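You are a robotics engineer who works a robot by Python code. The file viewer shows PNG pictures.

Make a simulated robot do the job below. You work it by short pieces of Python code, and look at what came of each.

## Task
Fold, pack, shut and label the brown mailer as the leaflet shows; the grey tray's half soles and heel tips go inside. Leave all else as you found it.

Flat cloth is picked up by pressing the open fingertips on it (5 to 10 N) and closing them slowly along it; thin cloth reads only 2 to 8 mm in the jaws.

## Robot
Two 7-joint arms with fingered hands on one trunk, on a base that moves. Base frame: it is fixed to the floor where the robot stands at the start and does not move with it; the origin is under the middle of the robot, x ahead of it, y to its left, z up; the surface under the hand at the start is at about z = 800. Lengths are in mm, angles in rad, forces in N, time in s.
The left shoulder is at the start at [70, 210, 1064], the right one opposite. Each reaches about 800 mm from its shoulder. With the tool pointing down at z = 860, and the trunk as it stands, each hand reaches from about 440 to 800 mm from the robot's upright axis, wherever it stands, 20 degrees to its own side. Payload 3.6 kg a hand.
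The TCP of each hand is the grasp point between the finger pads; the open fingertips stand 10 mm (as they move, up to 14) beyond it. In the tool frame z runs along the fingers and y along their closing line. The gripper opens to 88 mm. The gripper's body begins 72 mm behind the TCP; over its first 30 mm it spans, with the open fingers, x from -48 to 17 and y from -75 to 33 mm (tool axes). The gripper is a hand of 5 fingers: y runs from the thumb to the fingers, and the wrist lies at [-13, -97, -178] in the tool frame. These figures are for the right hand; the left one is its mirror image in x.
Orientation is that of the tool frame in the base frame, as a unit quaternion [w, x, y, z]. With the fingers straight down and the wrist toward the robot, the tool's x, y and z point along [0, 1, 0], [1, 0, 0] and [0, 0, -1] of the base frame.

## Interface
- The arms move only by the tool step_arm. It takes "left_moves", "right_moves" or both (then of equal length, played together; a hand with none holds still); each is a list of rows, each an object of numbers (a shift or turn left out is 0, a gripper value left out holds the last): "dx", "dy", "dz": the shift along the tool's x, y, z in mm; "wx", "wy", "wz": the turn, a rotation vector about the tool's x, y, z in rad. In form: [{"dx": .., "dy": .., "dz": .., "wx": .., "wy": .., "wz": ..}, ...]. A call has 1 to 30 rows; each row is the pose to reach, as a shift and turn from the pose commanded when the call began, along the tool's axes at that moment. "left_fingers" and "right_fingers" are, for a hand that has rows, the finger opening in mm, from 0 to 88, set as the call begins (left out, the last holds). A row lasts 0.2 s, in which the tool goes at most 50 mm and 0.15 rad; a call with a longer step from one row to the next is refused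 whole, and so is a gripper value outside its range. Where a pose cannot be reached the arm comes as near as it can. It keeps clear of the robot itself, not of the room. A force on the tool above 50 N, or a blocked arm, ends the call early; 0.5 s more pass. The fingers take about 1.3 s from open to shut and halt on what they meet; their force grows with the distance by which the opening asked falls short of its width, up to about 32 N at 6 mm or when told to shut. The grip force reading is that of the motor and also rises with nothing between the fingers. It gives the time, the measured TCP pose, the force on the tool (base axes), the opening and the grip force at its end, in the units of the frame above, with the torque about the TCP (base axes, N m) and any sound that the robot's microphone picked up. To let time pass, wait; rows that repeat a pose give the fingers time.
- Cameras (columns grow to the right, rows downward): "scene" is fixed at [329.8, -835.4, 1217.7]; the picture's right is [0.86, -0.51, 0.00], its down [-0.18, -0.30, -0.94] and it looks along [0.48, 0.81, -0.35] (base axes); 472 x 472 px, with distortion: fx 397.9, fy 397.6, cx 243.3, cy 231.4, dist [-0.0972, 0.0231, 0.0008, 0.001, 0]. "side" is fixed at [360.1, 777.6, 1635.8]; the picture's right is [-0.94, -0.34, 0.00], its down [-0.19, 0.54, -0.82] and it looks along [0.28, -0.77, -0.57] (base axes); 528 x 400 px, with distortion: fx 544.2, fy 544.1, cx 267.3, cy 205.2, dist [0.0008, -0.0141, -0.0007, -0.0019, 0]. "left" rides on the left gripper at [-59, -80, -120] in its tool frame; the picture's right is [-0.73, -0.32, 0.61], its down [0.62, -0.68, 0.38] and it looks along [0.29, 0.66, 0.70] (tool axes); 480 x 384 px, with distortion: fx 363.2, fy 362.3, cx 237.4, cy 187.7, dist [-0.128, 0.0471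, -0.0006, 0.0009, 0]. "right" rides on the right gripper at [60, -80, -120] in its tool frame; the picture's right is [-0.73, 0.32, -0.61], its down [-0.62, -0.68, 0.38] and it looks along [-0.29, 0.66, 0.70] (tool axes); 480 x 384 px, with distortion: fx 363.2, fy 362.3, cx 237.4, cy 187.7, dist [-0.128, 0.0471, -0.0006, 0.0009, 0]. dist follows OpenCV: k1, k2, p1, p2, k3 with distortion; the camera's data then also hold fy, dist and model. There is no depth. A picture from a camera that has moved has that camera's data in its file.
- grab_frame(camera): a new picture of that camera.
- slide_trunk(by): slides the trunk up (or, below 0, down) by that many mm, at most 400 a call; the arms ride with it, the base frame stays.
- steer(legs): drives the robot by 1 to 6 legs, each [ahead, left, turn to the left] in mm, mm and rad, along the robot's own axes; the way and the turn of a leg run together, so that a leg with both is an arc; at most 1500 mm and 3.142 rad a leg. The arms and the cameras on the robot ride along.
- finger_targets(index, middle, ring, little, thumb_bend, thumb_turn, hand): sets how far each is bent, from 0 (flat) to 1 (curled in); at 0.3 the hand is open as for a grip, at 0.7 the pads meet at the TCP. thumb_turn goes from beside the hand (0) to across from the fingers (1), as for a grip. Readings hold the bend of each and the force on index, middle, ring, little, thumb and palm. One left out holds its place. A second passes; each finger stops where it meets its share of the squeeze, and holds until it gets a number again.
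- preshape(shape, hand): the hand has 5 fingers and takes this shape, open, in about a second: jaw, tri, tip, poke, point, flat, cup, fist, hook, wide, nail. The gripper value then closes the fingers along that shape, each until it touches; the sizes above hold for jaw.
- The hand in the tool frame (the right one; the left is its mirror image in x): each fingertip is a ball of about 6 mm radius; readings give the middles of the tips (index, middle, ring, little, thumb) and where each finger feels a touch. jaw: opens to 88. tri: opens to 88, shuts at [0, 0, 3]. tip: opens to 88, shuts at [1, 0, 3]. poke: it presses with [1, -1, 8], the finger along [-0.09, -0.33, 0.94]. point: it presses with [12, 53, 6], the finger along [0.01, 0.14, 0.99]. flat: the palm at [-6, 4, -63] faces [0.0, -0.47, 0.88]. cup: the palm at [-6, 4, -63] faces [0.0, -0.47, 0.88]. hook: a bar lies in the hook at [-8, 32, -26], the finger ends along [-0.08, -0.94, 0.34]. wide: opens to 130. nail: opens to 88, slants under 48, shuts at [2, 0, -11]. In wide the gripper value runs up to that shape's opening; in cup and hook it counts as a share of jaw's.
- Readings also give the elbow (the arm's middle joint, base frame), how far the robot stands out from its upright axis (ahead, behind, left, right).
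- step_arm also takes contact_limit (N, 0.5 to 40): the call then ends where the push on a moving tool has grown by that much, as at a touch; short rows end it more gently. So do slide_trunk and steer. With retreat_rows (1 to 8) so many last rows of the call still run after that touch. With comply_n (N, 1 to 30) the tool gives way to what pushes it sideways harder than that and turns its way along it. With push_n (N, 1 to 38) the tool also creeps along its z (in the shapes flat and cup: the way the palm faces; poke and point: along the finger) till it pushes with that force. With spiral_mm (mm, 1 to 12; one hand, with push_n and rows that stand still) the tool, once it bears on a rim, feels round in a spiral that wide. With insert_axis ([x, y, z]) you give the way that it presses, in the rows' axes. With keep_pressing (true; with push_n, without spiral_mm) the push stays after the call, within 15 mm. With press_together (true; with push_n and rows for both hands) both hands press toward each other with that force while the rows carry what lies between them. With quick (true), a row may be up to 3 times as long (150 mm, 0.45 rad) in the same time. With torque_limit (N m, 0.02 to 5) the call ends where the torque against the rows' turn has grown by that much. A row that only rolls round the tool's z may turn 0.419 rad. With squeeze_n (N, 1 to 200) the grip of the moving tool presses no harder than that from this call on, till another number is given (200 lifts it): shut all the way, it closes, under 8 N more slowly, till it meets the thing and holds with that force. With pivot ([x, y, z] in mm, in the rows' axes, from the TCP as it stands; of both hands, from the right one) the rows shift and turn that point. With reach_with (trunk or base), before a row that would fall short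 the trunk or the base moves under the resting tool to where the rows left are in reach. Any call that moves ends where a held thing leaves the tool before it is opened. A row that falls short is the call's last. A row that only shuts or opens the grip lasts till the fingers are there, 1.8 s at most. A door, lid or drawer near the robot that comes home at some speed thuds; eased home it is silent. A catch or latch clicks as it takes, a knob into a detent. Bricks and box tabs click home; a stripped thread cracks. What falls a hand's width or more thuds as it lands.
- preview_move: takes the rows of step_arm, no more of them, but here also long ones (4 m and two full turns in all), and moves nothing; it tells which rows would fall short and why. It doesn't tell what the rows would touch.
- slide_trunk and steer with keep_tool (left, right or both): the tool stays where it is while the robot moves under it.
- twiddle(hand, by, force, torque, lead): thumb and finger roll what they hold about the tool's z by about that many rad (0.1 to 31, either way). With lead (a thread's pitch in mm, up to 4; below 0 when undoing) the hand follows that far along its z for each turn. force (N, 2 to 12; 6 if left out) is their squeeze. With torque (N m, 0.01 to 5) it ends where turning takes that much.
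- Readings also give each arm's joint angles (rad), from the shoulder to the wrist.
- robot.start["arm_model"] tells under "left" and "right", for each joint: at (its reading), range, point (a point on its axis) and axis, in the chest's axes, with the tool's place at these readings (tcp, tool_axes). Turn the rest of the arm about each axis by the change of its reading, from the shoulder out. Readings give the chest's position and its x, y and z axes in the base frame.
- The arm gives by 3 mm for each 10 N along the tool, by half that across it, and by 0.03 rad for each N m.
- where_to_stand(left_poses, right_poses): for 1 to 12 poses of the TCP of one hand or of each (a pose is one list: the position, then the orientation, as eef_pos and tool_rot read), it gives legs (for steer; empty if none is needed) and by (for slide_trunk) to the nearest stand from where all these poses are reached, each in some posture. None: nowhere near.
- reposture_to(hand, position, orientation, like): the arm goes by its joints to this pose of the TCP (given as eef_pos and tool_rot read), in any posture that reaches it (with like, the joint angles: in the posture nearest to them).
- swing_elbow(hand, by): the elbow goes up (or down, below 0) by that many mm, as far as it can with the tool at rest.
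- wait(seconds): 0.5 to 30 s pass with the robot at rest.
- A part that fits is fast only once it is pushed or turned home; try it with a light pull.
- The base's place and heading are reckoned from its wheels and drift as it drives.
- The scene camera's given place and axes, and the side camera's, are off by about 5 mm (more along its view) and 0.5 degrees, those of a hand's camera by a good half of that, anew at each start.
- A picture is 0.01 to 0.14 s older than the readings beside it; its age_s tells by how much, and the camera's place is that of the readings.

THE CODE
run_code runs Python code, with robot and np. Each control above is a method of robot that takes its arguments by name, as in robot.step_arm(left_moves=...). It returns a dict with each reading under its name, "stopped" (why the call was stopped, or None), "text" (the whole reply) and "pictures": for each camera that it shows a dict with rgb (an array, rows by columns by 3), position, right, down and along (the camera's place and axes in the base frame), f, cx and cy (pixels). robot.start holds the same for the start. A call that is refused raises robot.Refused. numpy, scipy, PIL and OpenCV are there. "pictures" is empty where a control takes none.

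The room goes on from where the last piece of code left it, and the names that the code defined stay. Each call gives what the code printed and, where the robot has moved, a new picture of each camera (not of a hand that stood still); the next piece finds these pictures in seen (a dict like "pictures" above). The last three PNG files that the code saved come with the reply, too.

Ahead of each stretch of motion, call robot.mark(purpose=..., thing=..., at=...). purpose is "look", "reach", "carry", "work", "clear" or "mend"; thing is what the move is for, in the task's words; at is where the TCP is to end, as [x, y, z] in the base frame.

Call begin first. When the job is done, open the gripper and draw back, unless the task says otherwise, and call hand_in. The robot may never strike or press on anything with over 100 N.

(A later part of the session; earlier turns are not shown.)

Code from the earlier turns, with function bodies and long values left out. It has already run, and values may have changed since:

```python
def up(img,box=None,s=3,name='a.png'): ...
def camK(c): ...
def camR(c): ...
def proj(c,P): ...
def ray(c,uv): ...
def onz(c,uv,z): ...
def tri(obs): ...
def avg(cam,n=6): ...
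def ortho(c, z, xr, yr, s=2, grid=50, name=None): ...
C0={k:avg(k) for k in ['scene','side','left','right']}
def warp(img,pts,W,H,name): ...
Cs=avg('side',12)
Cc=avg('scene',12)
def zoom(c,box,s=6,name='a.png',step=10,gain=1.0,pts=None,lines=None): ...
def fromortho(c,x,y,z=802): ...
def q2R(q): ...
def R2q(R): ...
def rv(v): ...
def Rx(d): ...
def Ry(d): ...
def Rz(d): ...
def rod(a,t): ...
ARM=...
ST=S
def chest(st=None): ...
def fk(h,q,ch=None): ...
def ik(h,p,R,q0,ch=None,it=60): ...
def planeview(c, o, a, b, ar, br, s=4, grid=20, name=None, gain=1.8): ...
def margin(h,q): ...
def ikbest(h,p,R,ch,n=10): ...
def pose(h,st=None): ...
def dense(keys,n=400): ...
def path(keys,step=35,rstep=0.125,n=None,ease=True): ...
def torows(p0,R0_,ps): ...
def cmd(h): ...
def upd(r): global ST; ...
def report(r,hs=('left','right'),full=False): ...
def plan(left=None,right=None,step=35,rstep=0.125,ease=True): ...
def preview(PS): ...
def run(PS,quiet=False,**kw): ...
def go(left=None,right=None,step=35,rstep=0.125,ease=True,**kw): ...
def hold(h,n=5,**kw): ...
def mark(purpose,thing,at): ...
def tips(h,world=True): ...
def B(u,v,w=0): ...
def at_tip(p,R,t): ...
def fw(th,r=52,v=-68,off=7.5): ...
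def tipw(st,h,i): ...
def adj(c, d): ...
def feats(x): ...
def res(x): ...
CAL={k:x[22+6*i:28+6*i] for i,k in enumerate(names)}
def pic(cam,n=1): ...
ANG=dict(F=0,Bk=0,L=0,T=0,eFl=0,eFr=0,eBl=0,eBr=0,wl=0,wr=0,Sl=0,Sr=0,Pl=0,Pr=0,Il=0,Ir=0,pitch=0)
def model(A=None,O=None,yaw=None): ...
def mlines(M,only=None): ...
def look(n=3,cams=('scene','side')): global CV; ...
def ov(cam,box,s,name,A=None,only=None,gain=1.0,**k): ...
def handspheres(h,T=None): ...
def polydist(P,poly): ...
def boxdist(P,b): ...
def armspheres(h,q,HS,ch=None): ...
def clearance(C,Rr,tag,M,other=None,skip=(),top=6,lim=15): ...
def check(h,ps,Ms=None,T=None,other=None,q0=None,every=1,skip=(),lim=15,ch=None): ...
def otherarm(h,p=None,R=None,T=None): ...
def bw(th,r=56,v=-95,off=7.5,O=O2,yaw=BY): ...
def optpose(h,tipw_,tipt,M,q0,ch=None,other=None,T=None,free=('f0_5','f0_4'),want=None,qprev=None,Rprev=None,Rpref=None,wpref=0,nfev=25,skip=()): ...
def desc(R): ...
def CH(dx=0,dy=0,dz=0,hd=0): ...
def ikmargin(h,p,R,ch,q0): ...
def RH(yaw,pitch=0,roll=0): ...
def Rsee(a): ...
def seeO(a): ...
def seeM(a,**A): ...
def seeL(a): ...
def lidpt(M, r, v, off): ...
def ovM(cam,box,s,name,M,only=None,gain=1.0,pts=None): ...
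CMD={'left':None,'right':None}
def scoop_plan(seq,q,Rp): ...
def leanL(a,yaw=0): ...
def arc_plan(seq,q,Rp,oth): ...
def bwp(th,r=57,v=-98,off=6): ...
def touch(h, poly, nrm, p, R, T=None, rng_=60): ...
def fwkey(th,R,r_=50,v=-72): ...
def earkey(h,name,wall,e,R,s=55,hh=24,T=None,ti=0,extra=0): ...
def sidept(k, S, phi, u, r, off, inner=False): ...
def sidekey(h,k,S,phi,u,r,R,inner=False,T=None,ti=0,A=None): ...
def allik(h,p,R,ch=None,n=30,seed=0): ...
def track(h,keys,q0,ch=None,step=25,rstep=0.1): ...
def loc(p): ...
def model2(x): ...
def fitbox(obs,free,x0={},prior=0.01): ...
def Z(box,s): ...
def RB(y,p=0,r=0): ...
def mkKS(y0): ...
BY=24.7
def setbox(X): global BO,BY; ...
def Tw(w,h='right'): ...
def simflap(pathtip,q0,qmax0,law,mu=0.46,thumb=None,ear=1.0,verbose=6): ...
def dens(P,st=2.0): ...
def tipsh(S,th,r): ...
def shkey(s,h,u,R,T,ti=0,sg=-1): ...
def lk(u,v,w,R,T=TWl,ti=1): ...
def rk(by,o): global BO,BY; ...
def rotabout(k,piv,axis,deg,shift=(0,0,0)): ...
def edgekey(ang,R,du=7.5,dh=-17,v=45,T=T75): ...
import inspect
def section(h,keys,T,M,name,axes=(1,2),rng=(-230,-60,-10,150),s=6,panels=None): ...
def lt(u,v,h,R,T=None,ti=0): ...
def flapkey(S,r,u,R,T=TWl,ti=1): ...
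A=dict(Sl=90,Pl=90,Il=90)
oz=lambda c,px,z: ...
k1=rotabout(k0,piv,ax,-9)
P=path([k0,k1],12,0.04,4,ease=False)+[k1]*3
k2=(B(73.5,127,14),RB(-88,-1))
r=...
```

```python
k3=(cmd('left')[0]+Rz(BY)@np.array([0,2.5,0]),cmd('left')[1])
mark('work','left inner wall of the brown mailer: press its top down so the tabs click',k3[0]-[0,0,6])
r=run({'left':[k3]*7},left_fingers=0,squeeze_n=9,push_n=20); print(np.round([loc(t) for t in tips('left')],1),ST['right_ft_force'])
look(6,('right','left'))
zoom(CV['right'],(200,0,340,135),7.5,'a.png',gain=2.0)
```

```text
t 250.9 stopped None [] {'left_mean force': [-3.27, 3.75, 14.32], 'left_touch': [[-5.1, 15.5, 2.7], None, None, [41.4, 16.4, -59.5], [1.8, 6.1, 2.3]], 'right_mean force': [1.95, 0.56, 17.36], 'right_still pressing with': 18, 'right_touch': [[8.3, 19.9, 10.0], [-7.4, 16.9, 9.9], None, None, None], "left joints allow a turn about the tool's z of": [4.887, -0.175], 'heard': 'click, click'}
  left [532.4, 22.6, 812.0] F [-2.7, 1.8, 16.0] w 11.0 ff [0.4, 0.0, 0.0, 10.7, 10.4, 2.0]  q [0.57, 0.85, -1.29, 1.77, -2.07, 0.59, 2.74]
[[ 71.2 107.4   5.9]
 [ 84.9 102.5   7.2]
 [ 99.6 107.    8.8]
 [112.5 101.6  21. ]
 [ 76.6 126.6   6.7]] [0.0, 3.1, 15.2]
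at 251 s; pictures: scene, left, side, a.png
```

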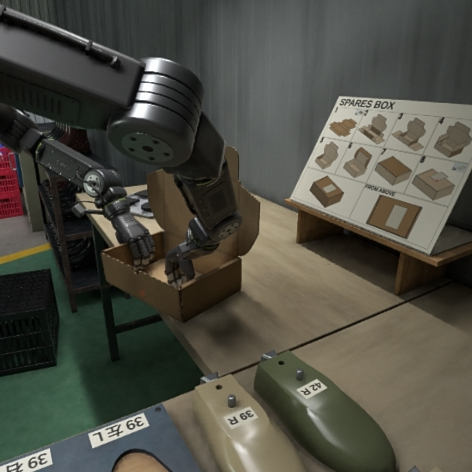

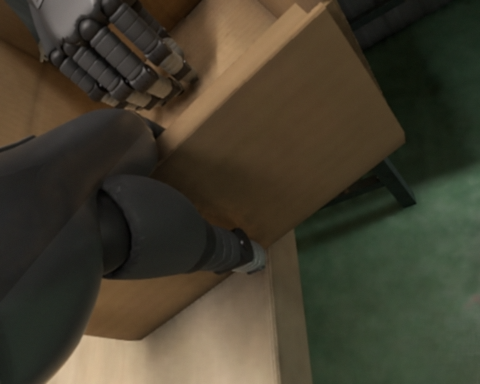

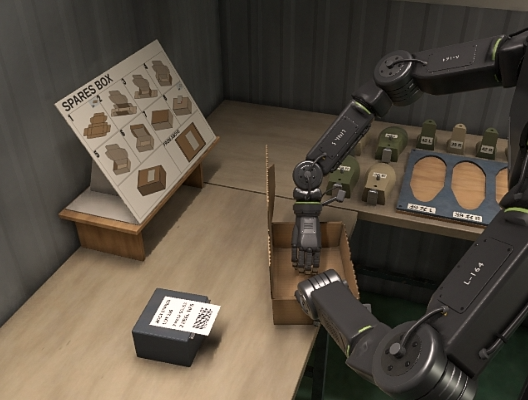

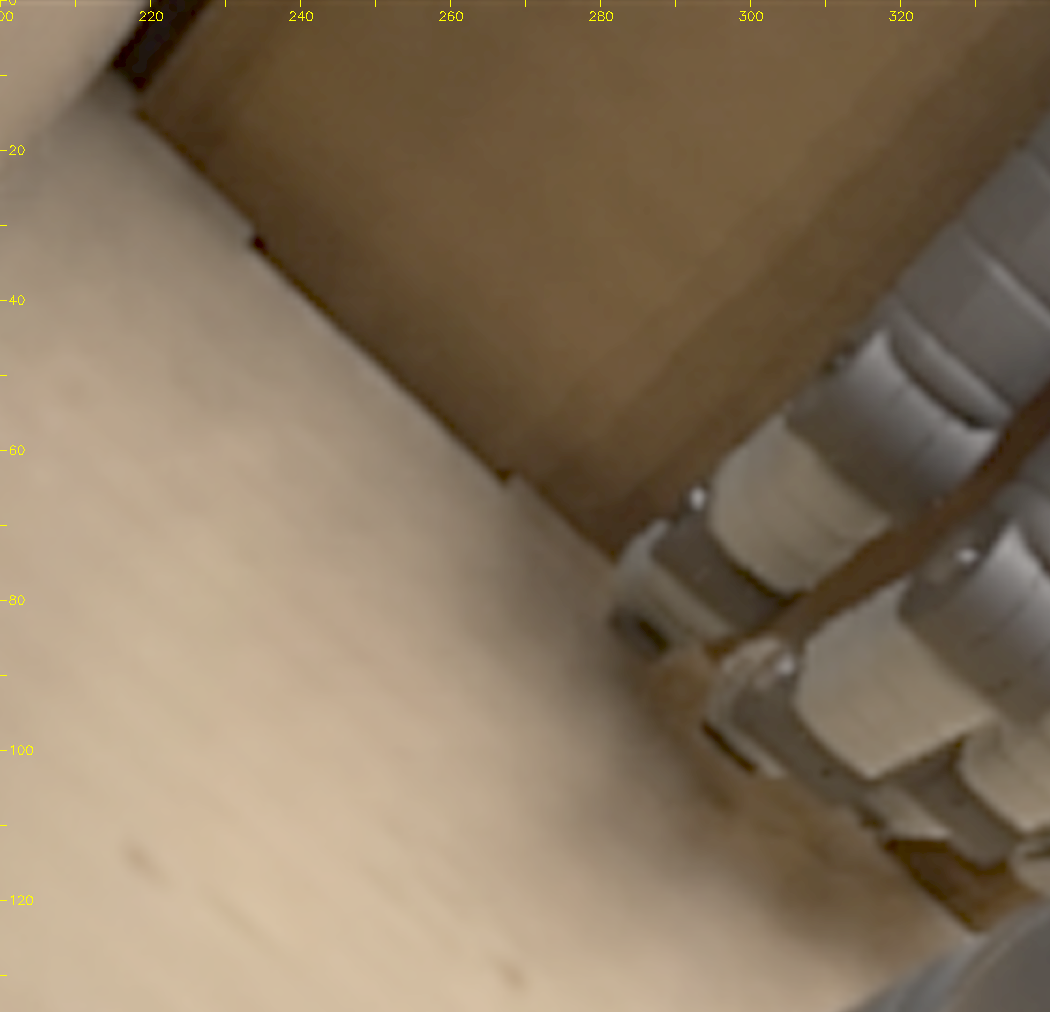

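```python
print(type(C0),type(Cs),type(Cc), robot.start['pictures'].keys())
for n in ('C0','Cs','Cc','R0','L0'):
    c=globals()[n]; print(n,c['rgb'].shape if isinstance(c,dict) and 'rgb' in c else type(c), np.round(c['position']) if isinstance(c,dict) and 'position' in c else '')
look(12,('scene',))
zoom(CV['scene'],(80,170,200,240),9,'a.png',gain=1.3,step=5)
c0=adj(robot.start['pictures']['scene'],CAL['scene']); zoom(c0,(80,170,200,240),9,'b.png',gain=1.3,step=5)
```

```text
<class 'dict'> <class 'dict'> <class 'dict'> dict_keys(['scene', 'right', 'left', 'side'])
C0 <class 'dict'> 
Cs (400, 528, 3) [ 360.  778. 1636.]
Cc (472, 472, 3) [ 330. -835. 1218.]
R0 (384, 480, 3) [ 415. -254. 1145.]
L0 (384, 480, 3) [ 446.  -16. 1111.]
at 251 s; pictures: a.png, b.png
```

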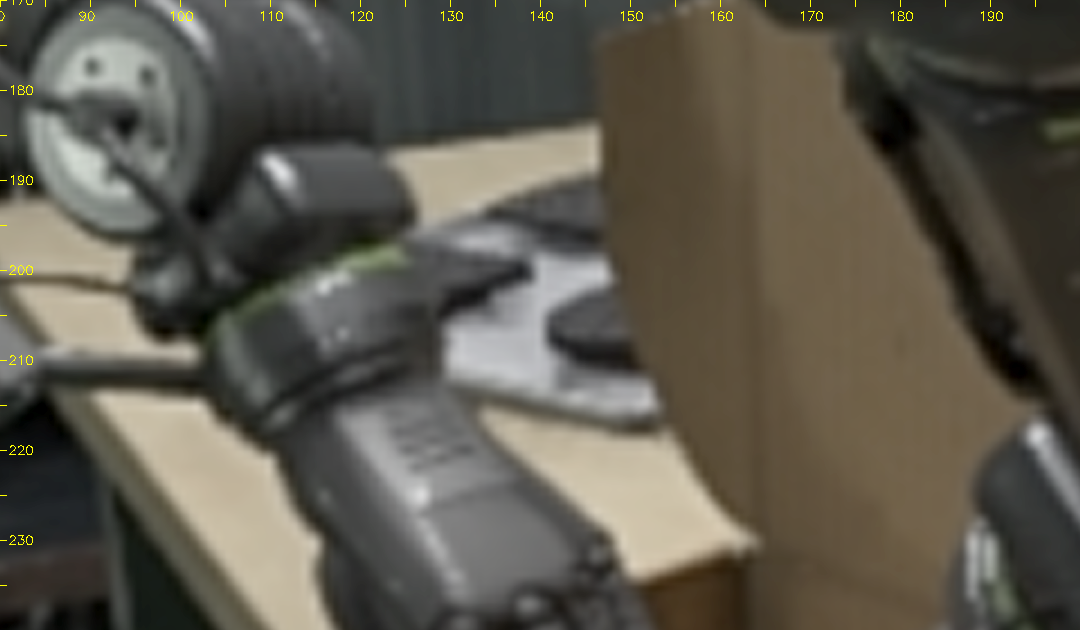

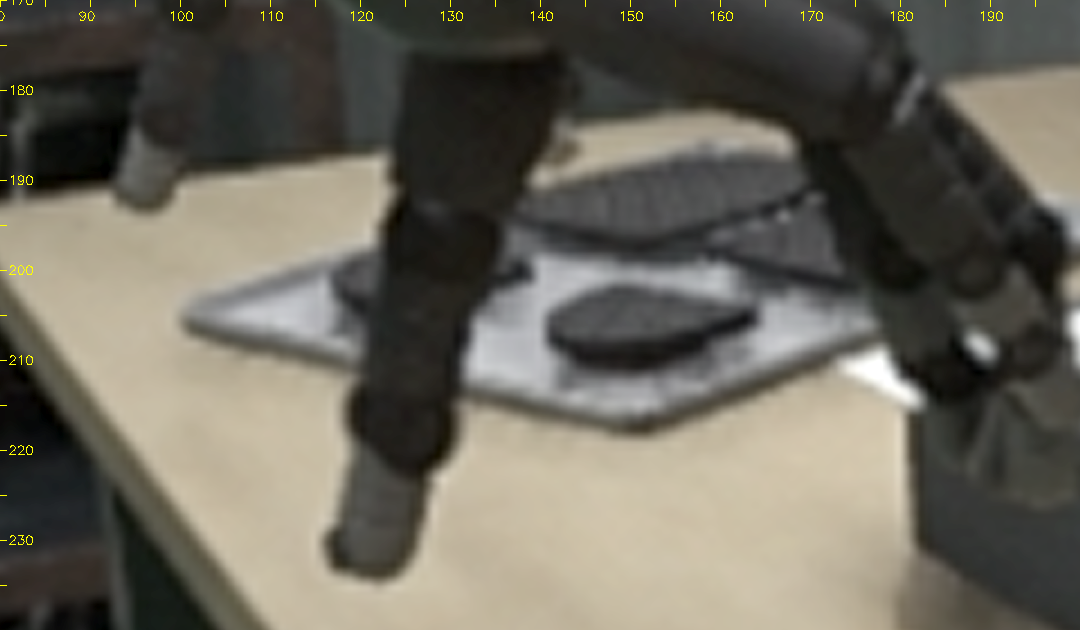

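```python
zoom(Cc,(90,170,220,235),8.5,'a.png',gain=1.3,step=5)
zz=Z((80,170),9)
for nm,px,z in (('tray front-left',zz(182,318),808),('tray front-right',zz(650,415),808),('heel A',zz(650,312),822),('heel B',zz(430,265),822),('sole A',zz(665,195),818),('sole B',zz(850,240),818)):
    print(nm,np.round(oz(c0,px,z)),np.round(oz(c0,px,z-8)))
```

```text
tray front-left [567. 556. 808.] [572. 583. 800.]
tray front-right [690. 352. 808.] [697. 376. 800.]
heel A [716. 429. 822.] [724. 454. 814.]
heel B [660. 532. 822.] [667. 560. 814.]
sole A [779. 603. 818.] [788. 632. 810.]
sole B [822. 499. 818.] [832. 526. 810.]
at 251 s; pictures: a.png
```

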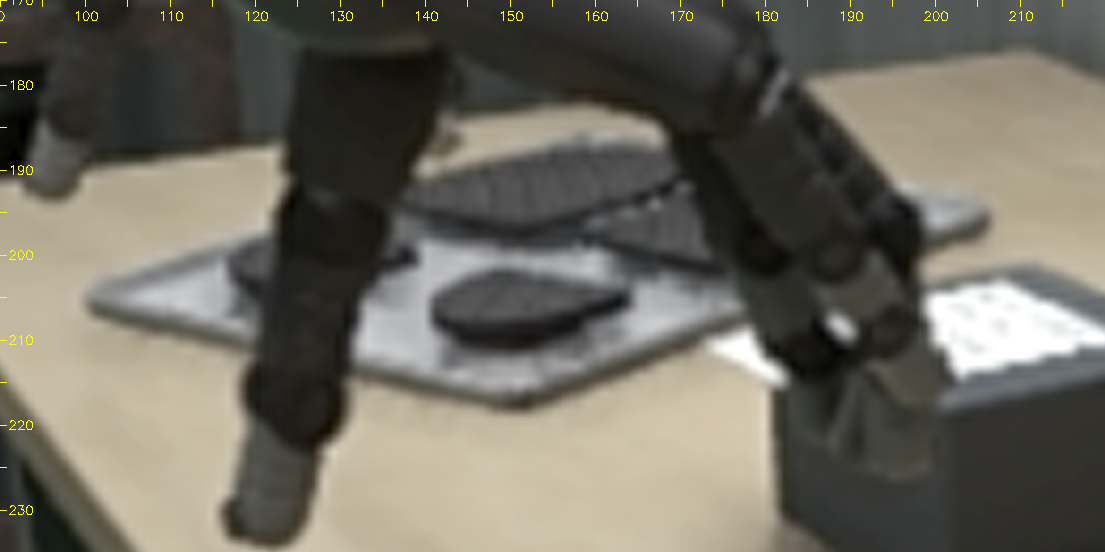

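```python
look(6,('scene','side','left','right'))
ANG.update(Sl=90,Pl=90,Il=90,eFl=90,eBl=90)
zoom(CV['scene'],(90,230,260,335),6,'a.png',gain=1.5)
zoom(CV['side'],(255,205,385,335),7,'b.png',gain=1.5)
```

```text
at 251 s; pictures: a.png, b.png
```

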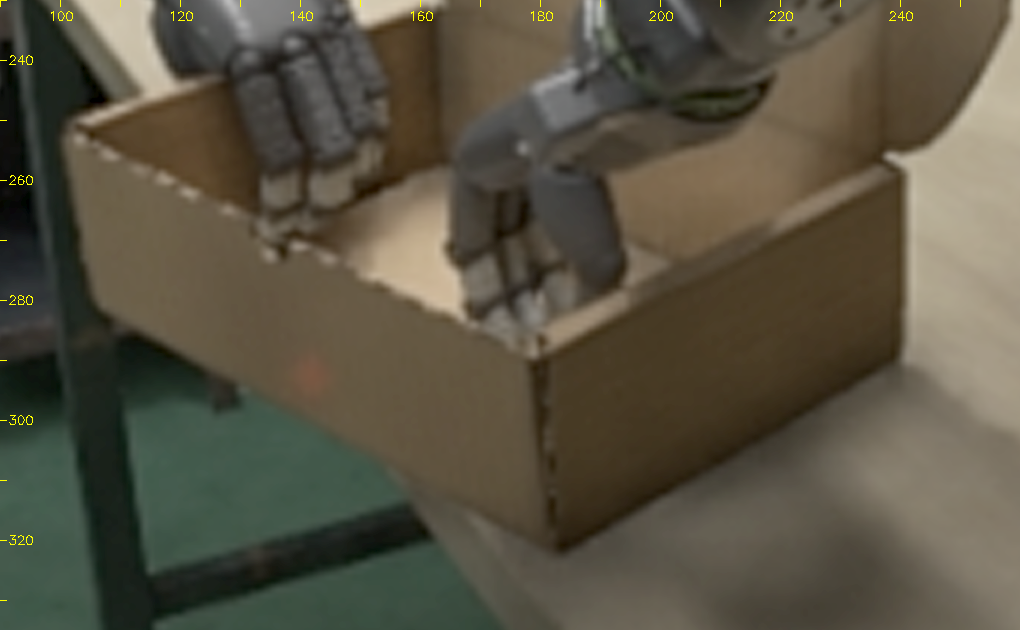

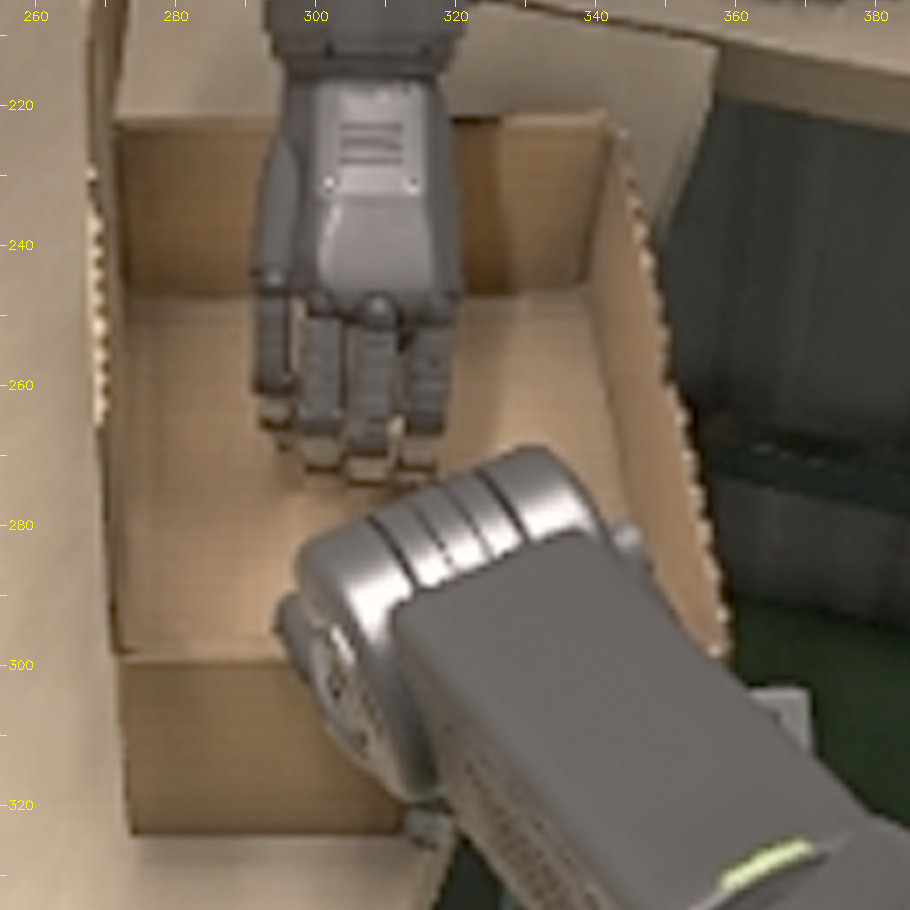

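```python
za=Z((90,230),6); zb=Z((255,205),7)
obs=[('scene','base',3,za(560,550)),('scene','base',2,za(902,360)),('scene','base',0,za(98,305)),('side','base',1,zb(131,832)),('side','Sl',2,zb(120,660)),('side','F',1,zb(730,660)),('side','F',2,zb(620,130)),('scene','F',2,za(537,358))]
X=fitbox(obs,['x','y','yaw','F'],x0=dict(z=802)); setbox(X)
CMD['left']=None; CMD['right']=None
pl,Rl=pose('left'); lpl=loc(pl); print(lpl,desc(Rl))
BOn=np.array([560.,-97,803]); BYn=1.2
kT=(BOn+Rz(BYn)@(lpl+[0,0,6.5]),Rz(BYn-BY)@Rl)
k0=(pl+[0,0,6.5],Rl)
pr,Rr0=pose('right')
KR=[(pr+[0,0,60],Rr0),(pr+[-10,-25,125],RH(100,0)),(np.array([500,-350,990.]),RH(70,0)),(np.array([375,-525,965.]),RH(30,0))]
PR=path([cmd('right')]+KR,42,0.14); n=len(PR)
PL=[k0]*3+path([k0,kT],20,0.08,n=n-3)
print(n); preview({'left':PL,'right':PR})
check('right',PR[:7],model(),Tw(24),None,lim=20); check('right',PR[7:],{},Tw(24),None,lim=60)
```

```text
{'x': 508.2, 'y': -126.4, 'yaw': 20.5, 'F': 85.0}
[[0.1, 0.3], [0.0, -1.2], [-0.2, -0.9], [-0.8, -0.0], [1.4, -0.0], [-0.3, -1.6], [-0.2, -0.8], [-1.3, -0.3]]
[ 74.9 131.1   9. ] yaw -68 pitch -1 roll 1
15
15 rows; every row is in reach
left fingertips at the last pose, as now bent (base frame): [[629.0, 16.0, 809.0], [643.0, 12.0, 810.0], [657.0, 17.0, 812.0], [670.0, 12.0, 823.0], [634.0, 36.0, 810.0]]
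right fingertips at the last pose, as now bent (base frame): [[390.0, -512.0, 956.0], [396.0, -525.0, 957.0], [403.0, -537.0, 960.0], [411.0, -546.0, 970.0], [361.0, -535.0, 958.0]]
0 [ 593. -142.  833.] ik 0/0 m0.46 j3 []
1 [ 593. -142.  873.] ik 0/0 m0.43 j3 []
2 [ 590. -151.  912.] ik 0/0 m0.39 j3 []
3 [ 581. -173.  943.] ik 0/0 m0.32 j3 []
4 [ 567. -206.  961.] ik 0/0 m0.22 j3 []
5 [ 552. -241.  973.] ik 0/0 m0.12 j3 []
6 [ 536. -277.  982.] ik 0/0 m0.03 j3 []
0 [ 520. -313.  988.] ik 0/0 m0.07 j3 []
1 [ 501. -348.  990.] ik 0/0 m0.03 j3 []
2 [ 481. -383.  990.] ik 0/0 m0.03 j3 []
3 [ 459. -416.  988.] ik 0/0 m0.09 j3 []
4 [ 436. -449.  985.] ik 0/0 m0.19 j3 []
5 [ 412. -480.  980.] ik 0/0 m0.27 j3 []
6 [ 388. -511.  971.] ik 0/0 m0.22 j2 []
7 [ 375. -525.  965.] ik 0/0 m0.17 j2 []
at 251 s; pictures: scene, side
```

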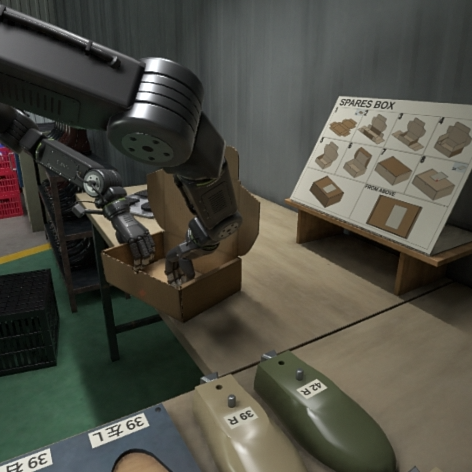

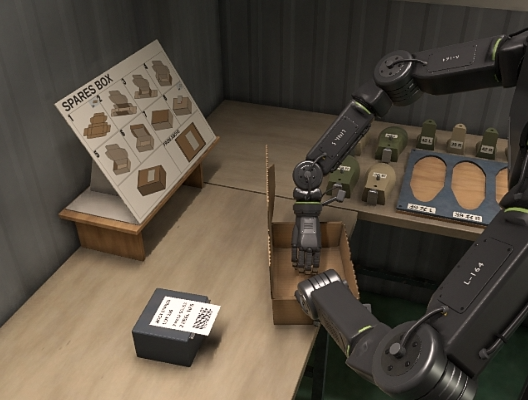

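```python
mark('carry','brown mailer: slide it square and fully onto the table (right hand lifts out)',kT[0])
r=run({'left':PL,'right':PR},left_fingers=0,squeeze_n=22)
BO=BOn.copy(); BY=BYn
look(6,('scene','side','left','right'))
ov('scene',(90,130,300,335),5,'a.png',gain=1.3)
ov('side',(200,130,385,345),4.5,'b.png',gain=1.3)
```

```text
t 255.3 stopped None [] {'left_touch': [[-4.9, 18.4, 3.0], [7.5, 16.9, 2.0], [22.1, 14.6, -0.2], [39.8, 13.5, -60.2], [0.2, 8.3, 1.2]], "left joints allow a turn about the tool's z of": [0.873, -0.698], "right joints allow a turn about the tool's z of": [0.349, -1.571]}
  left [633.7, 34.8, 812.7] F [-2.7, -1.4, 5.7] w 9.1 ff [12.4, 2.5, 1.3, 0.2, 18.4, 4.1]  err [ 1.6 -0.8 -5.8] 1.6deg q [0.78, 0.6, -1.22, 1.19, -1.44, 0.91, 1.86]
  right [375.8, -526.7, 958.4] F [-0.6, -1.0, -0.4] w 23.1 ff [0.0, 0.0, 0.0, 0.0, 0.0, 0.0]  err [ 0.8 -1.7 -6.6] 0.6deg q [1.61, 2.24, -2.15, 2.19, -1.42, 0.62, 2.31]
at 255 s; pictures: scene, right, left, side, a.png, b.png
```

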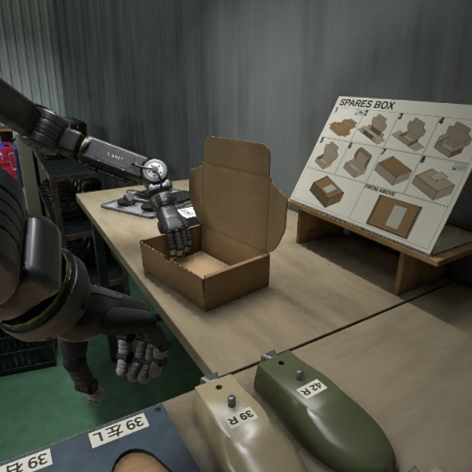

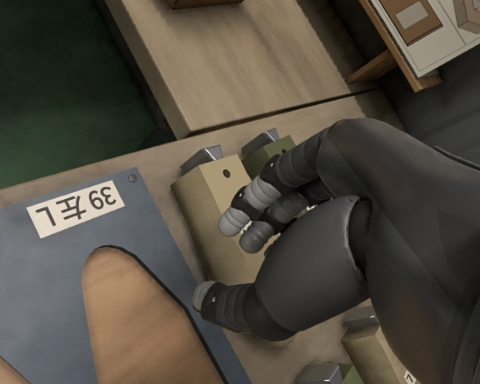

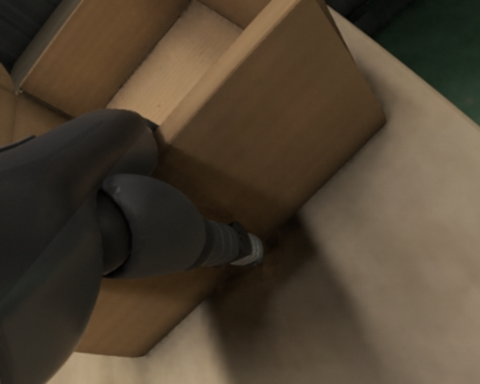

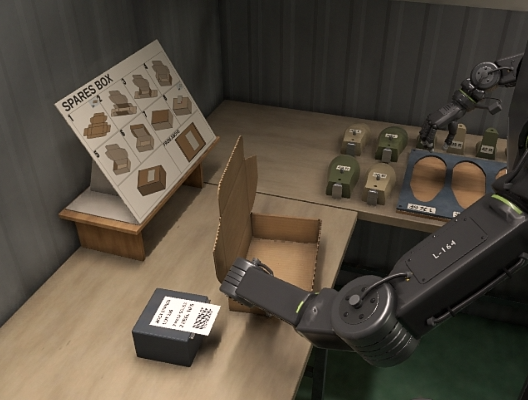

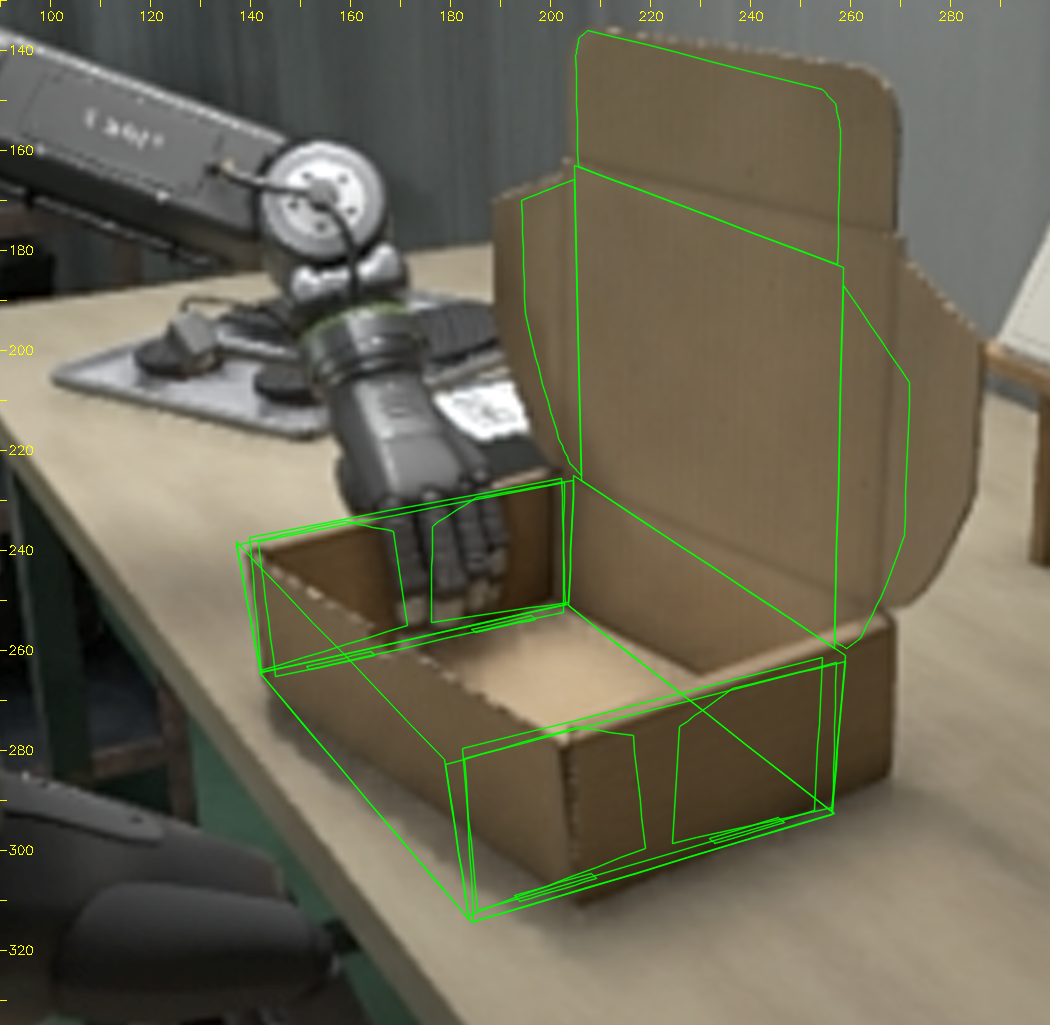

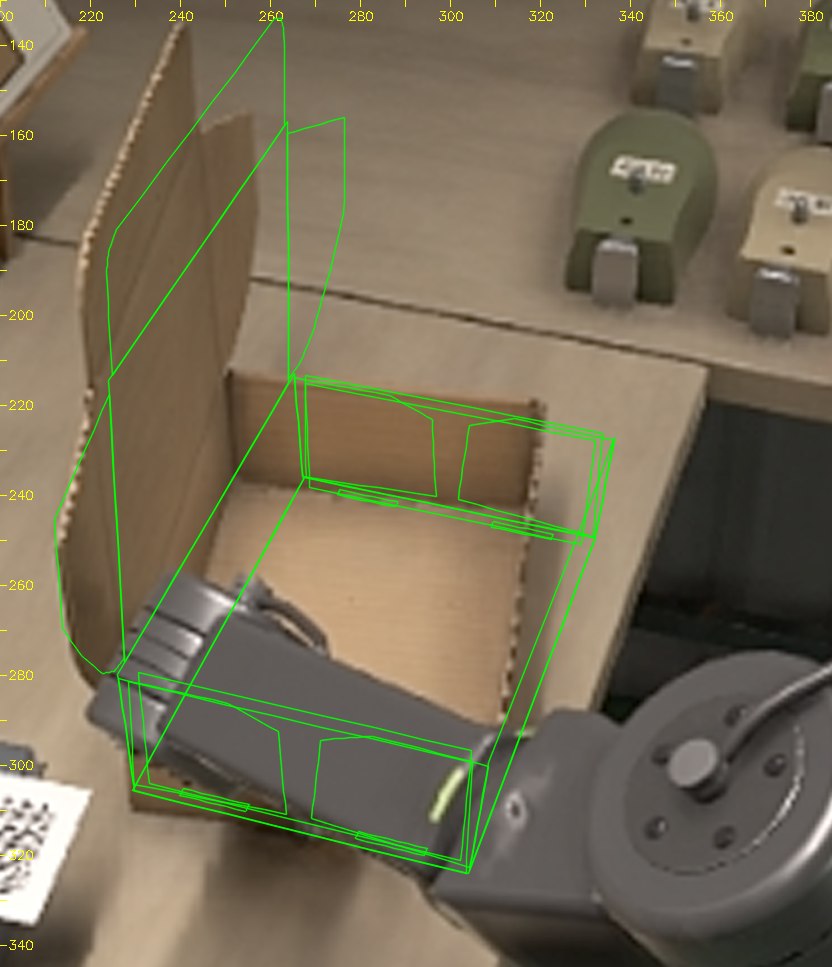

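```python
za=Z((90,130),5); zb=Z((200,130),4.5)
obs=[('scene','base',3,za(580,905)),('scene','base',2,za(892,772)),('scene','base',0,za(268,678)),('side','base',1,zb(131,808)),('side','F',2,zb(540,405)),('scene','F',2,za(562,740)),('scene','F',1,za(250,550)),('side','Bk',2,zb(228,372))]
X=fitbox(obs,['x','y','yaw','roll'],x0=dict(z=802,yaw=10))
k0=cmd('left'); piv=tips('left')[4]
k1=rotabout((k0[0]+[0,0,2.5],k0[1]),piv,[0,0,1],-7)
P=[(k0[0]+[0,0,2.5],k0[1])]+path([(k0[0]+[0,0,2.5],k0[1]),k1],20,0.04,n=3,ease=False)
mark('carry','brown mailer: set it square',k1[0])
r=run({'left':P})
look(6,('scene','side','left'))
zoom(CV['scene'],(120,130,300,335),5,'a.png',gain=1.3)
zoom(CV['side'],(200,130,385,345),4.5,'b.png',gain=1.3)
```

```text
{'x': 580.6, 'y': -110.9, 'yaw': 10.4, 'roll': -0.8}
[[0.4, -0.4], [-0.1, 0.0], [0.5, 1.8], [-0.7, -0.1], [1.2, 0.0], [-0.7, 0.4], [-0.5, 0.7], [-2.4, 0.1]]
t 257.4 stopped None [] {'left_touch': [[-6.1, 18.2, 3.4], [7.3, 16.7, 2.0], [22.8, 14.6, 0.1], [40.8, 13.7, -58.9], [0.8, 8.1, 0.4]], "left joints allow a turn about the tool's z of": [0.698, -0.698]}
  left [633.5, 37.6, 814.8] F [-0.1, -0.1, 0.0] w 9.2 ff [11.4, 2.8, 1.4, 1.7, 17.6, 1.7]  err [ 0.7  1.8 -6.2] 1.5deg q [0.8, 0.58, -1.22, 1.14, -1.41, 1.0, 1.72]
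at 257 s; pictures: scene, left, side, a.png, b.png
```

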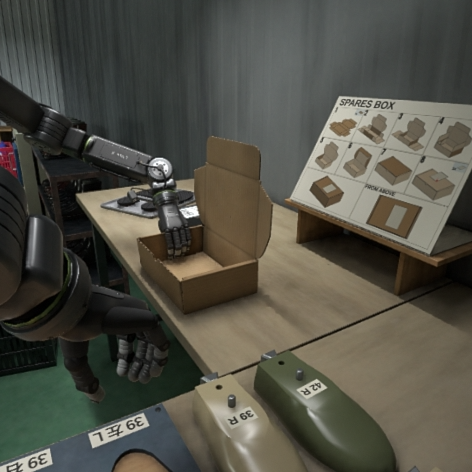

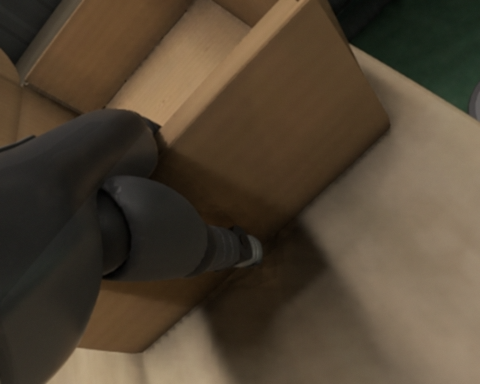

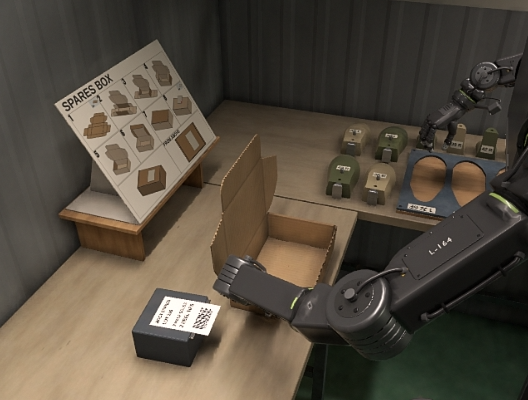

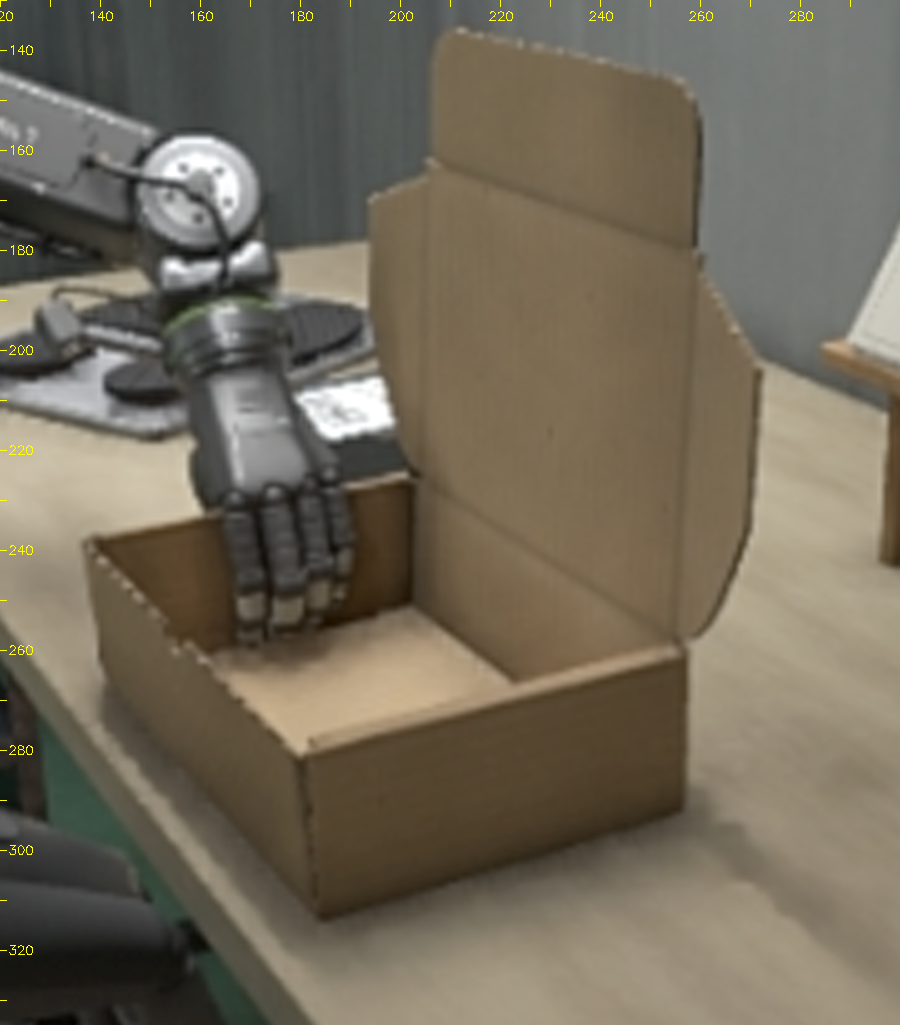

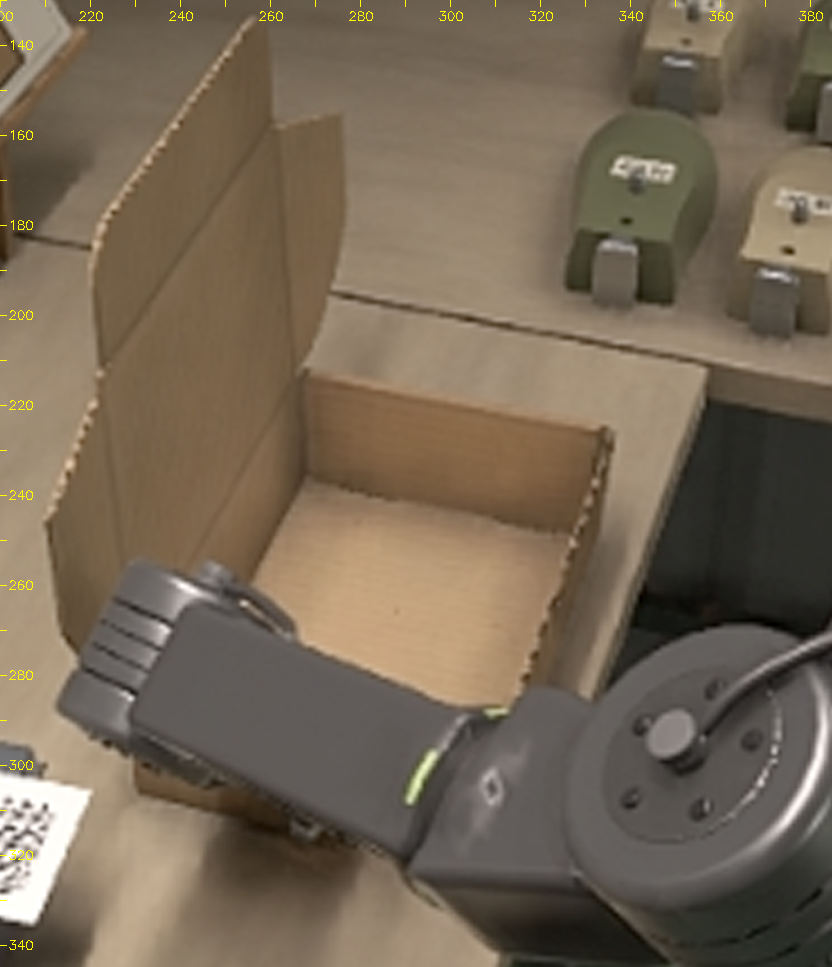

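```python
CMD['left']=None; CMD['right']=None
pl,Rl=pose('left')
KL=[(pl+[0,0,45],Rl),(pl+[-4,6,100],RH(-88,0)),(np.array([585,150,1030.]),RH(-55,0)),(np.array([535,270,1105.]),RH(-12,0))]
P=[(pl,Rl)]+path([cmd('left')]+KL,42,0.14)
check('left',P,model(),Tw(50,'left'),None,lim=25,every=2) if 'every' in inspect.signature(check).parameters else None
preview({'left':P})
```

```text
0 [634.  38. 815.] ik 0/0 m0.40 j6 [(-3.2, 'Il', 'palm'), (-0.2, 'Sl', 'palm'), (2.6, 'base', 'f1_5'), (2.9, 'eBl', 'palm'), (5.6, 'table', 'f4_5'), (5.9, 'eFl', 'palm')]
2 [633.  38. 877.] ik 0/0 m0.38 j6 [(8.6, 'Il', 'f0_5'), (15.6, 'Sl', 'f0_5'), (16.1, 'eFl', 'f0_5'), (18.6, 'eBl', 'f2_5')]
4 [621.  61. 952.] ik 0/0 m0.43 j6 []
6 [ 598.  118. 1006.] ik 0/0 m0.36 j7 []
8 [ 577.  170. 1046.] ik 0/0 m0.08 j7 []
10 [ 558.  214. 1076.] ik 0/0 m0.04 j7 []
12 [ 540.  259. 1100.] ik 0/0 m0.03 j7 []
13 [ 535.  270. 1105.] ik 0/0 m0.03 j7 []
14 rows; left hand would fall short: row 11, 12, 13, 14 (row 11: joint 6, 7 at its end (1 is at the shoulder); short by 6.0 mm and 0.035 rad; another posture of the arm reaches the last pose; with reach_with the robot looks for a place from which the rows are in reach)
left fingertips at the last pose, as now bent (base frame): [[554.0, 262.0, 1100.0], [557.0, 276.0, 1101.0], [559.0, 290.0, 1103.0], [563.0, 302.0, 1113.0], [540.0, 271.0, 1102.0]]
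at 257 s; pictures: scene, side
```

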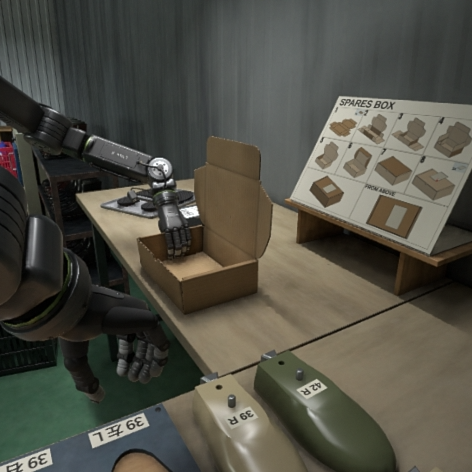

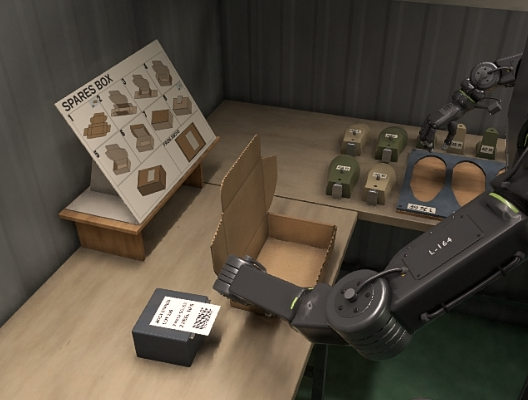

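```python
qL=np.array(ST['left_joint angles']); cp,cR=chest(); print(cp,ARM['left']['rg'].round(2).tolist())
keys=[(np.array([640,690,1030.]),RH(-50)),(np.array([780,605,815.]),RH(-59)),(np.array([720,330,980.]),RH(-50)),(np.array([645,-70,930.]),RH(-50)),(np.array([645,-70,820.]),RH(-50)),(np.array([645,-70,820.]),RH(-5)),(np.array([645,-130,820.]),RH(-88)),(np.array([822,500,815.]),RH(-59)),(np.array([660,535,815.]),RH(-59))]
for d in ([81,308,-120],[106,308,-150],[81,260,-120],[81,350,-120],[100,330,-60]):
    ch=(cp+d,cR); q=ik('left',*keys[0],qL,ch)[0]
    o=track('left',keys,q,ch,step=80,rstep=0.3); print(d,round(float(margin('left',q).min()),2),[round(float(w),2) for _,w in o],[int(margin('left',q).argmin()+1) for q,_ in o])
```

```text
[ 137.5 -101.4 1287.1] [[-1.15, 2.97], [-0.4, 2.57], [-2.57, 2.57], [0.03, 2.51], [-2.86, 2.86], [-1.41, 1.41], [-3.0, 3.0]]
[81, 308, -120] 0.13 [0.22, -13.09, -33.87, 0.05, -30.08, -38.08, 0.1, 0.54] [6, 3, 2, 2, 2, 2, 6, 6]
[106, 308, -150] 0.11 [0.2, -55.26, -106.92, -88.75, -248.68, -193.62, 0.05, 0.51] [6, 6, 5, 5, 5, 2, 6, 4]
[81, 260, -120] 0.03 [0.07, -16.75, -80.28, -59.75, -222.89, -168.16, 0.11, 0.45] [6, 6, 5, 5, 7, 2, 6, 6]
[81, 350, -120] 0.21 [0.29, -50.97, -113.28, -100.08, -250.93, -197.47, -20.58, 0.52] [6, 6, 7, 5, 5, 2, 6, 7]
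[100, 330, -60] 0.4 [0.44, -28.1, -90.79, -81.04, -230.54, -180.25, -10.17, 0.5] [6, 6, 5, 5, 5, 2, 6, 6]
at 257 s; pictures: none, as the robot has not moved
```

```python
qS=np.array([0.9,0.9,-1.6,1.2,1.8,-1.0,-1.2])
for d in ([81,308,-120],[106,308,-150],[81,350,-120],[100,330,-60],[100,330,-100]):
    ch=(cp+d,cR); q=ikmargin('left',*keys[0],ch,qS)[0]
    o=track('left',keys,q,ch,step=80,rstep=0.3); print(d,q.round(2),round(float(margin('left',q).min()),2),[round(float(w),2) for _,w in o],[int(margin('left',q).argmin()+1) for q,_ in o])
```

```text
[81, 308, -120] [ 0.6  1.7 -0.5  1.6  2.2 -1.2 -1. ] 0.17 [0.18, 0.37, 0.11, 0.08, -30.08, -38.07, 0.1, 0.54] [6, 6, 2, 2, 2, 2, 6, 6]
[106, 308, -150] [ 0.6  1.8 -0.6  1.6  2.3 -1.2 -1. ] 0.18 [0.11, 0.24, 0.11, 0.1, -33.45, -27.32, 0.16, 0.54] [6, 6, 2, 2, 2, 2, 6, 4]
[81, 350, -120] [ 0.8  1.7 -0.7  1.7  2.1 -1.2 -0.9] 0.23 [0.28, 0.43, -14.04, -20.49, -64.53, -72.69, -20.7, 0.58] [6, 6, 2, 2, 2, 2, 6, 4]
[100, 330, -60] [ 0.8  1.7 -0.9  1.7  2.2 -1.  -1.1] 0.4 [0.44, 0.43, 0.03, -7.81, -50.99, -61.17, -10.22, 0.65] [6, 6, 2, 2, 2, 2, 6, 4]
[100, 330, -100] [ 0.7  1.8 -0.8  1.7  2.2 -1.1 -1. ] 0.31 [0.35, 0.39, 0.03, 0.02, -47.48, -53.69, 0.02, 0.61] [6, 6, 2, 2, 2, 2, 6, 4]
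at 257 s; pictures: none, as the robot has not moved
```

```python
b0=np.array([138.8,-97.8,0]); 
def chat(x,y,hd,z):
    off=cp-np.array([b0[0],b0[1],cp[2]]); return (np.array([x,y,z])+Rz(hd)@off,Rz(hd)@cR)
KT_=[(np.array([780,605,815.]),RH(-59)),(np.array([822,500,815.]),RH(-59)),(np.array([660,535,815.]),RH(-45))]
KB_=[(np.array([645,-60,930.]),RH(-50)),(np.array([645,-100,818.]),RH(-88)),(np.array([650,-100,818.]),RH(-3)),(np.array([645,-40,818.]),RH(-45))]
qb=np.array([0.9,0.0,-1.2,1.0,0.6,-0.7,0.5])
import time; t0=time.time()
for x,y,hd,z in ((220,210,0,1170),(220,150,0,1170),(240,110,0,1200),(200,200,-15,1170),(200,150,-15,1170),(220,150,-15,1220),(190,200,-25,1170),(220,100,-10,1220),(240,150,-10,1240)):
    ch=chat(x,y,hd,z)
    print((x,y,hd,z),[round(float(ikmargin('left',p,R,ch,qS)[1]),2) for p,R in KT_],[round(float(ikmargin('left',p,R,ch,qb)[1]),2) for p,R in KB_])
print(time.time()-t0)
```

```text
(220, 210, 0, 1170) [0.42, 0.5, 0.68] [0.15, -11.34, -53.29, 0.18]
(220, 150, 0, 1170) [0.23, 0.42, 0.81] [0.3, 0.2, -5.52, 0.38]
(240, 110, 0, 1200) [-9.21, 0.39, 0.71] [0.4, 0.35, -11.3, 0.31]
(200, 200, -15, 1170) [0.44, 0.56, 0.66] [0.14, 0.38, 0.03, 0.23]
(200, 150, -15, 1170) [0.26, 0.49, 0.49] [0.15, 0.51, -20.88, 0.28]
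(220, 150, -15, 1220) [0.29, 0.54, 0.29] [0.19, 0.53, 0.0, 0.33]
(190, 200, -25, 1170) [0.32, 0.56, 0.48] [0.16, 0.52, -19.1, 0.37]
(220, 100, -10, 1220) [-19.28, 0.33, 0.16] [0.17, 0.58, 0.0, 0.35]
(240, 150, -10, 1240) [0.33, 0.55, 0.4] [0.22, 0.41, 0.0, 0.33]
3.227891206741333
at 257 s; pictures: none, as the robot has not moved
```

```python
def camat(h,p,R):
    c=dict(CV[h]); p0,R0_=pose(h); Q=R@R0_.T
    c['position']=p+Q@(np.array(c['position'])-p0)
    for k in ('right','down','along'): c[k]=Q@np.array(c[k])
    return c
look(1,('left',))
items={'hA':(716,429,820),'hB':(660,535,820),'sA':(780,605,815),'sAfar':(845,645,815),'sAleft':(755,650,815),'sB':(822,500,815),'sBfar':(885,540,815)}
ch=chat(200,175,-15,1188)
for p,R in (((640,690,1030),RH(-50)),((600,620,1020),RH(-25)),((610,640,1000),RH(-35)),((620,600,1020),RH(-35,0,15)),((620,560,1020),RH(-35,0,-15)),((640,620,1020),RH(-45,10,0)),((640,620,1020),RH(-45,-10,0))):
    c=camat('left',np.array(p,float),R); u=proj(c,np.array(list(items.values()),float))
    print(p,desc(R),dict(zip(items,np.round(u).astype(int).tolist())),round(float(ikmargin('left',p,R,ch,qS)[1]),2))
```

```text
(640, 690, 1030) yaw -50 pitch 0 roll 0 {'hA': [349, 81], 'hB': [390, 155], 'sA': [281, 221], 'sAfar': [231, 251], 'sAleft': [293, 261], 'sB': [268, 145], 'sBfar': [226, 176]} 0.21
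(600, 620, 1020) yaw -25 pitch 0 roll 0 {'hA': [387, 95], 'hB': [384, 200], 'sA': [265, 214], 'sAfar': [216, 221], 'sAleft': [259, 258], 'sB': [286, 130], 'sBfar': [239, 143]} 0.33
(610, 640, 1000) yaw -35 pitch 0 roll 0 {'hA': [360, 82], 'hB': [375, 180], 'sA': [254, 219], 'sAfar': [203, 235], 'sAleft': [254, 264], 'sB': [264, 132], 'sBfar': [218, 154]} 0.41
(620, 600, 1020) yaw -35 pitch 0 roll 15 {'hA': [391, 77], 'hB': [420, 190], 'sA': [303, 234], 'sAfar': [257, 252], 'sAleft': [309, 281], 'sB': [300, 141], 'sBfar': [259, 167]} 0.35
(620, 560, 1020) yaw -35 pitch 0 roll -15 {'hA': [313, 192], 'hB': [313, 300], 'sA': [187, 309], 'sAfar': [131, 313], 'sAleft': [179, 359], 'sB': [211, 217], 'sBfar': [160, 227]} 0.44
(640, 620, 1020) yaw -45 pitch 10 roll 0 {'hA': [325, 87], 'hB': [363, 185], 'sA': [245, 239], 'sAfar': [193, 263], 'sAleft': [256, 285], 'sB': [234, 148], 'sBfar': [188, 177]} 0.4
(640, 620, 1020) yaw -45 pitch -10 roll 0 {'hA': [382, 154], 'hB': [415, 250], 'sA': [289, 301], 'sAfar': [235, 322], 'sAleft': [294, 350], 'sB': [290, 211], 'sBfar': [244, 237]} 0.43
at 257 s; pictures: none, as the robot has not moved
```

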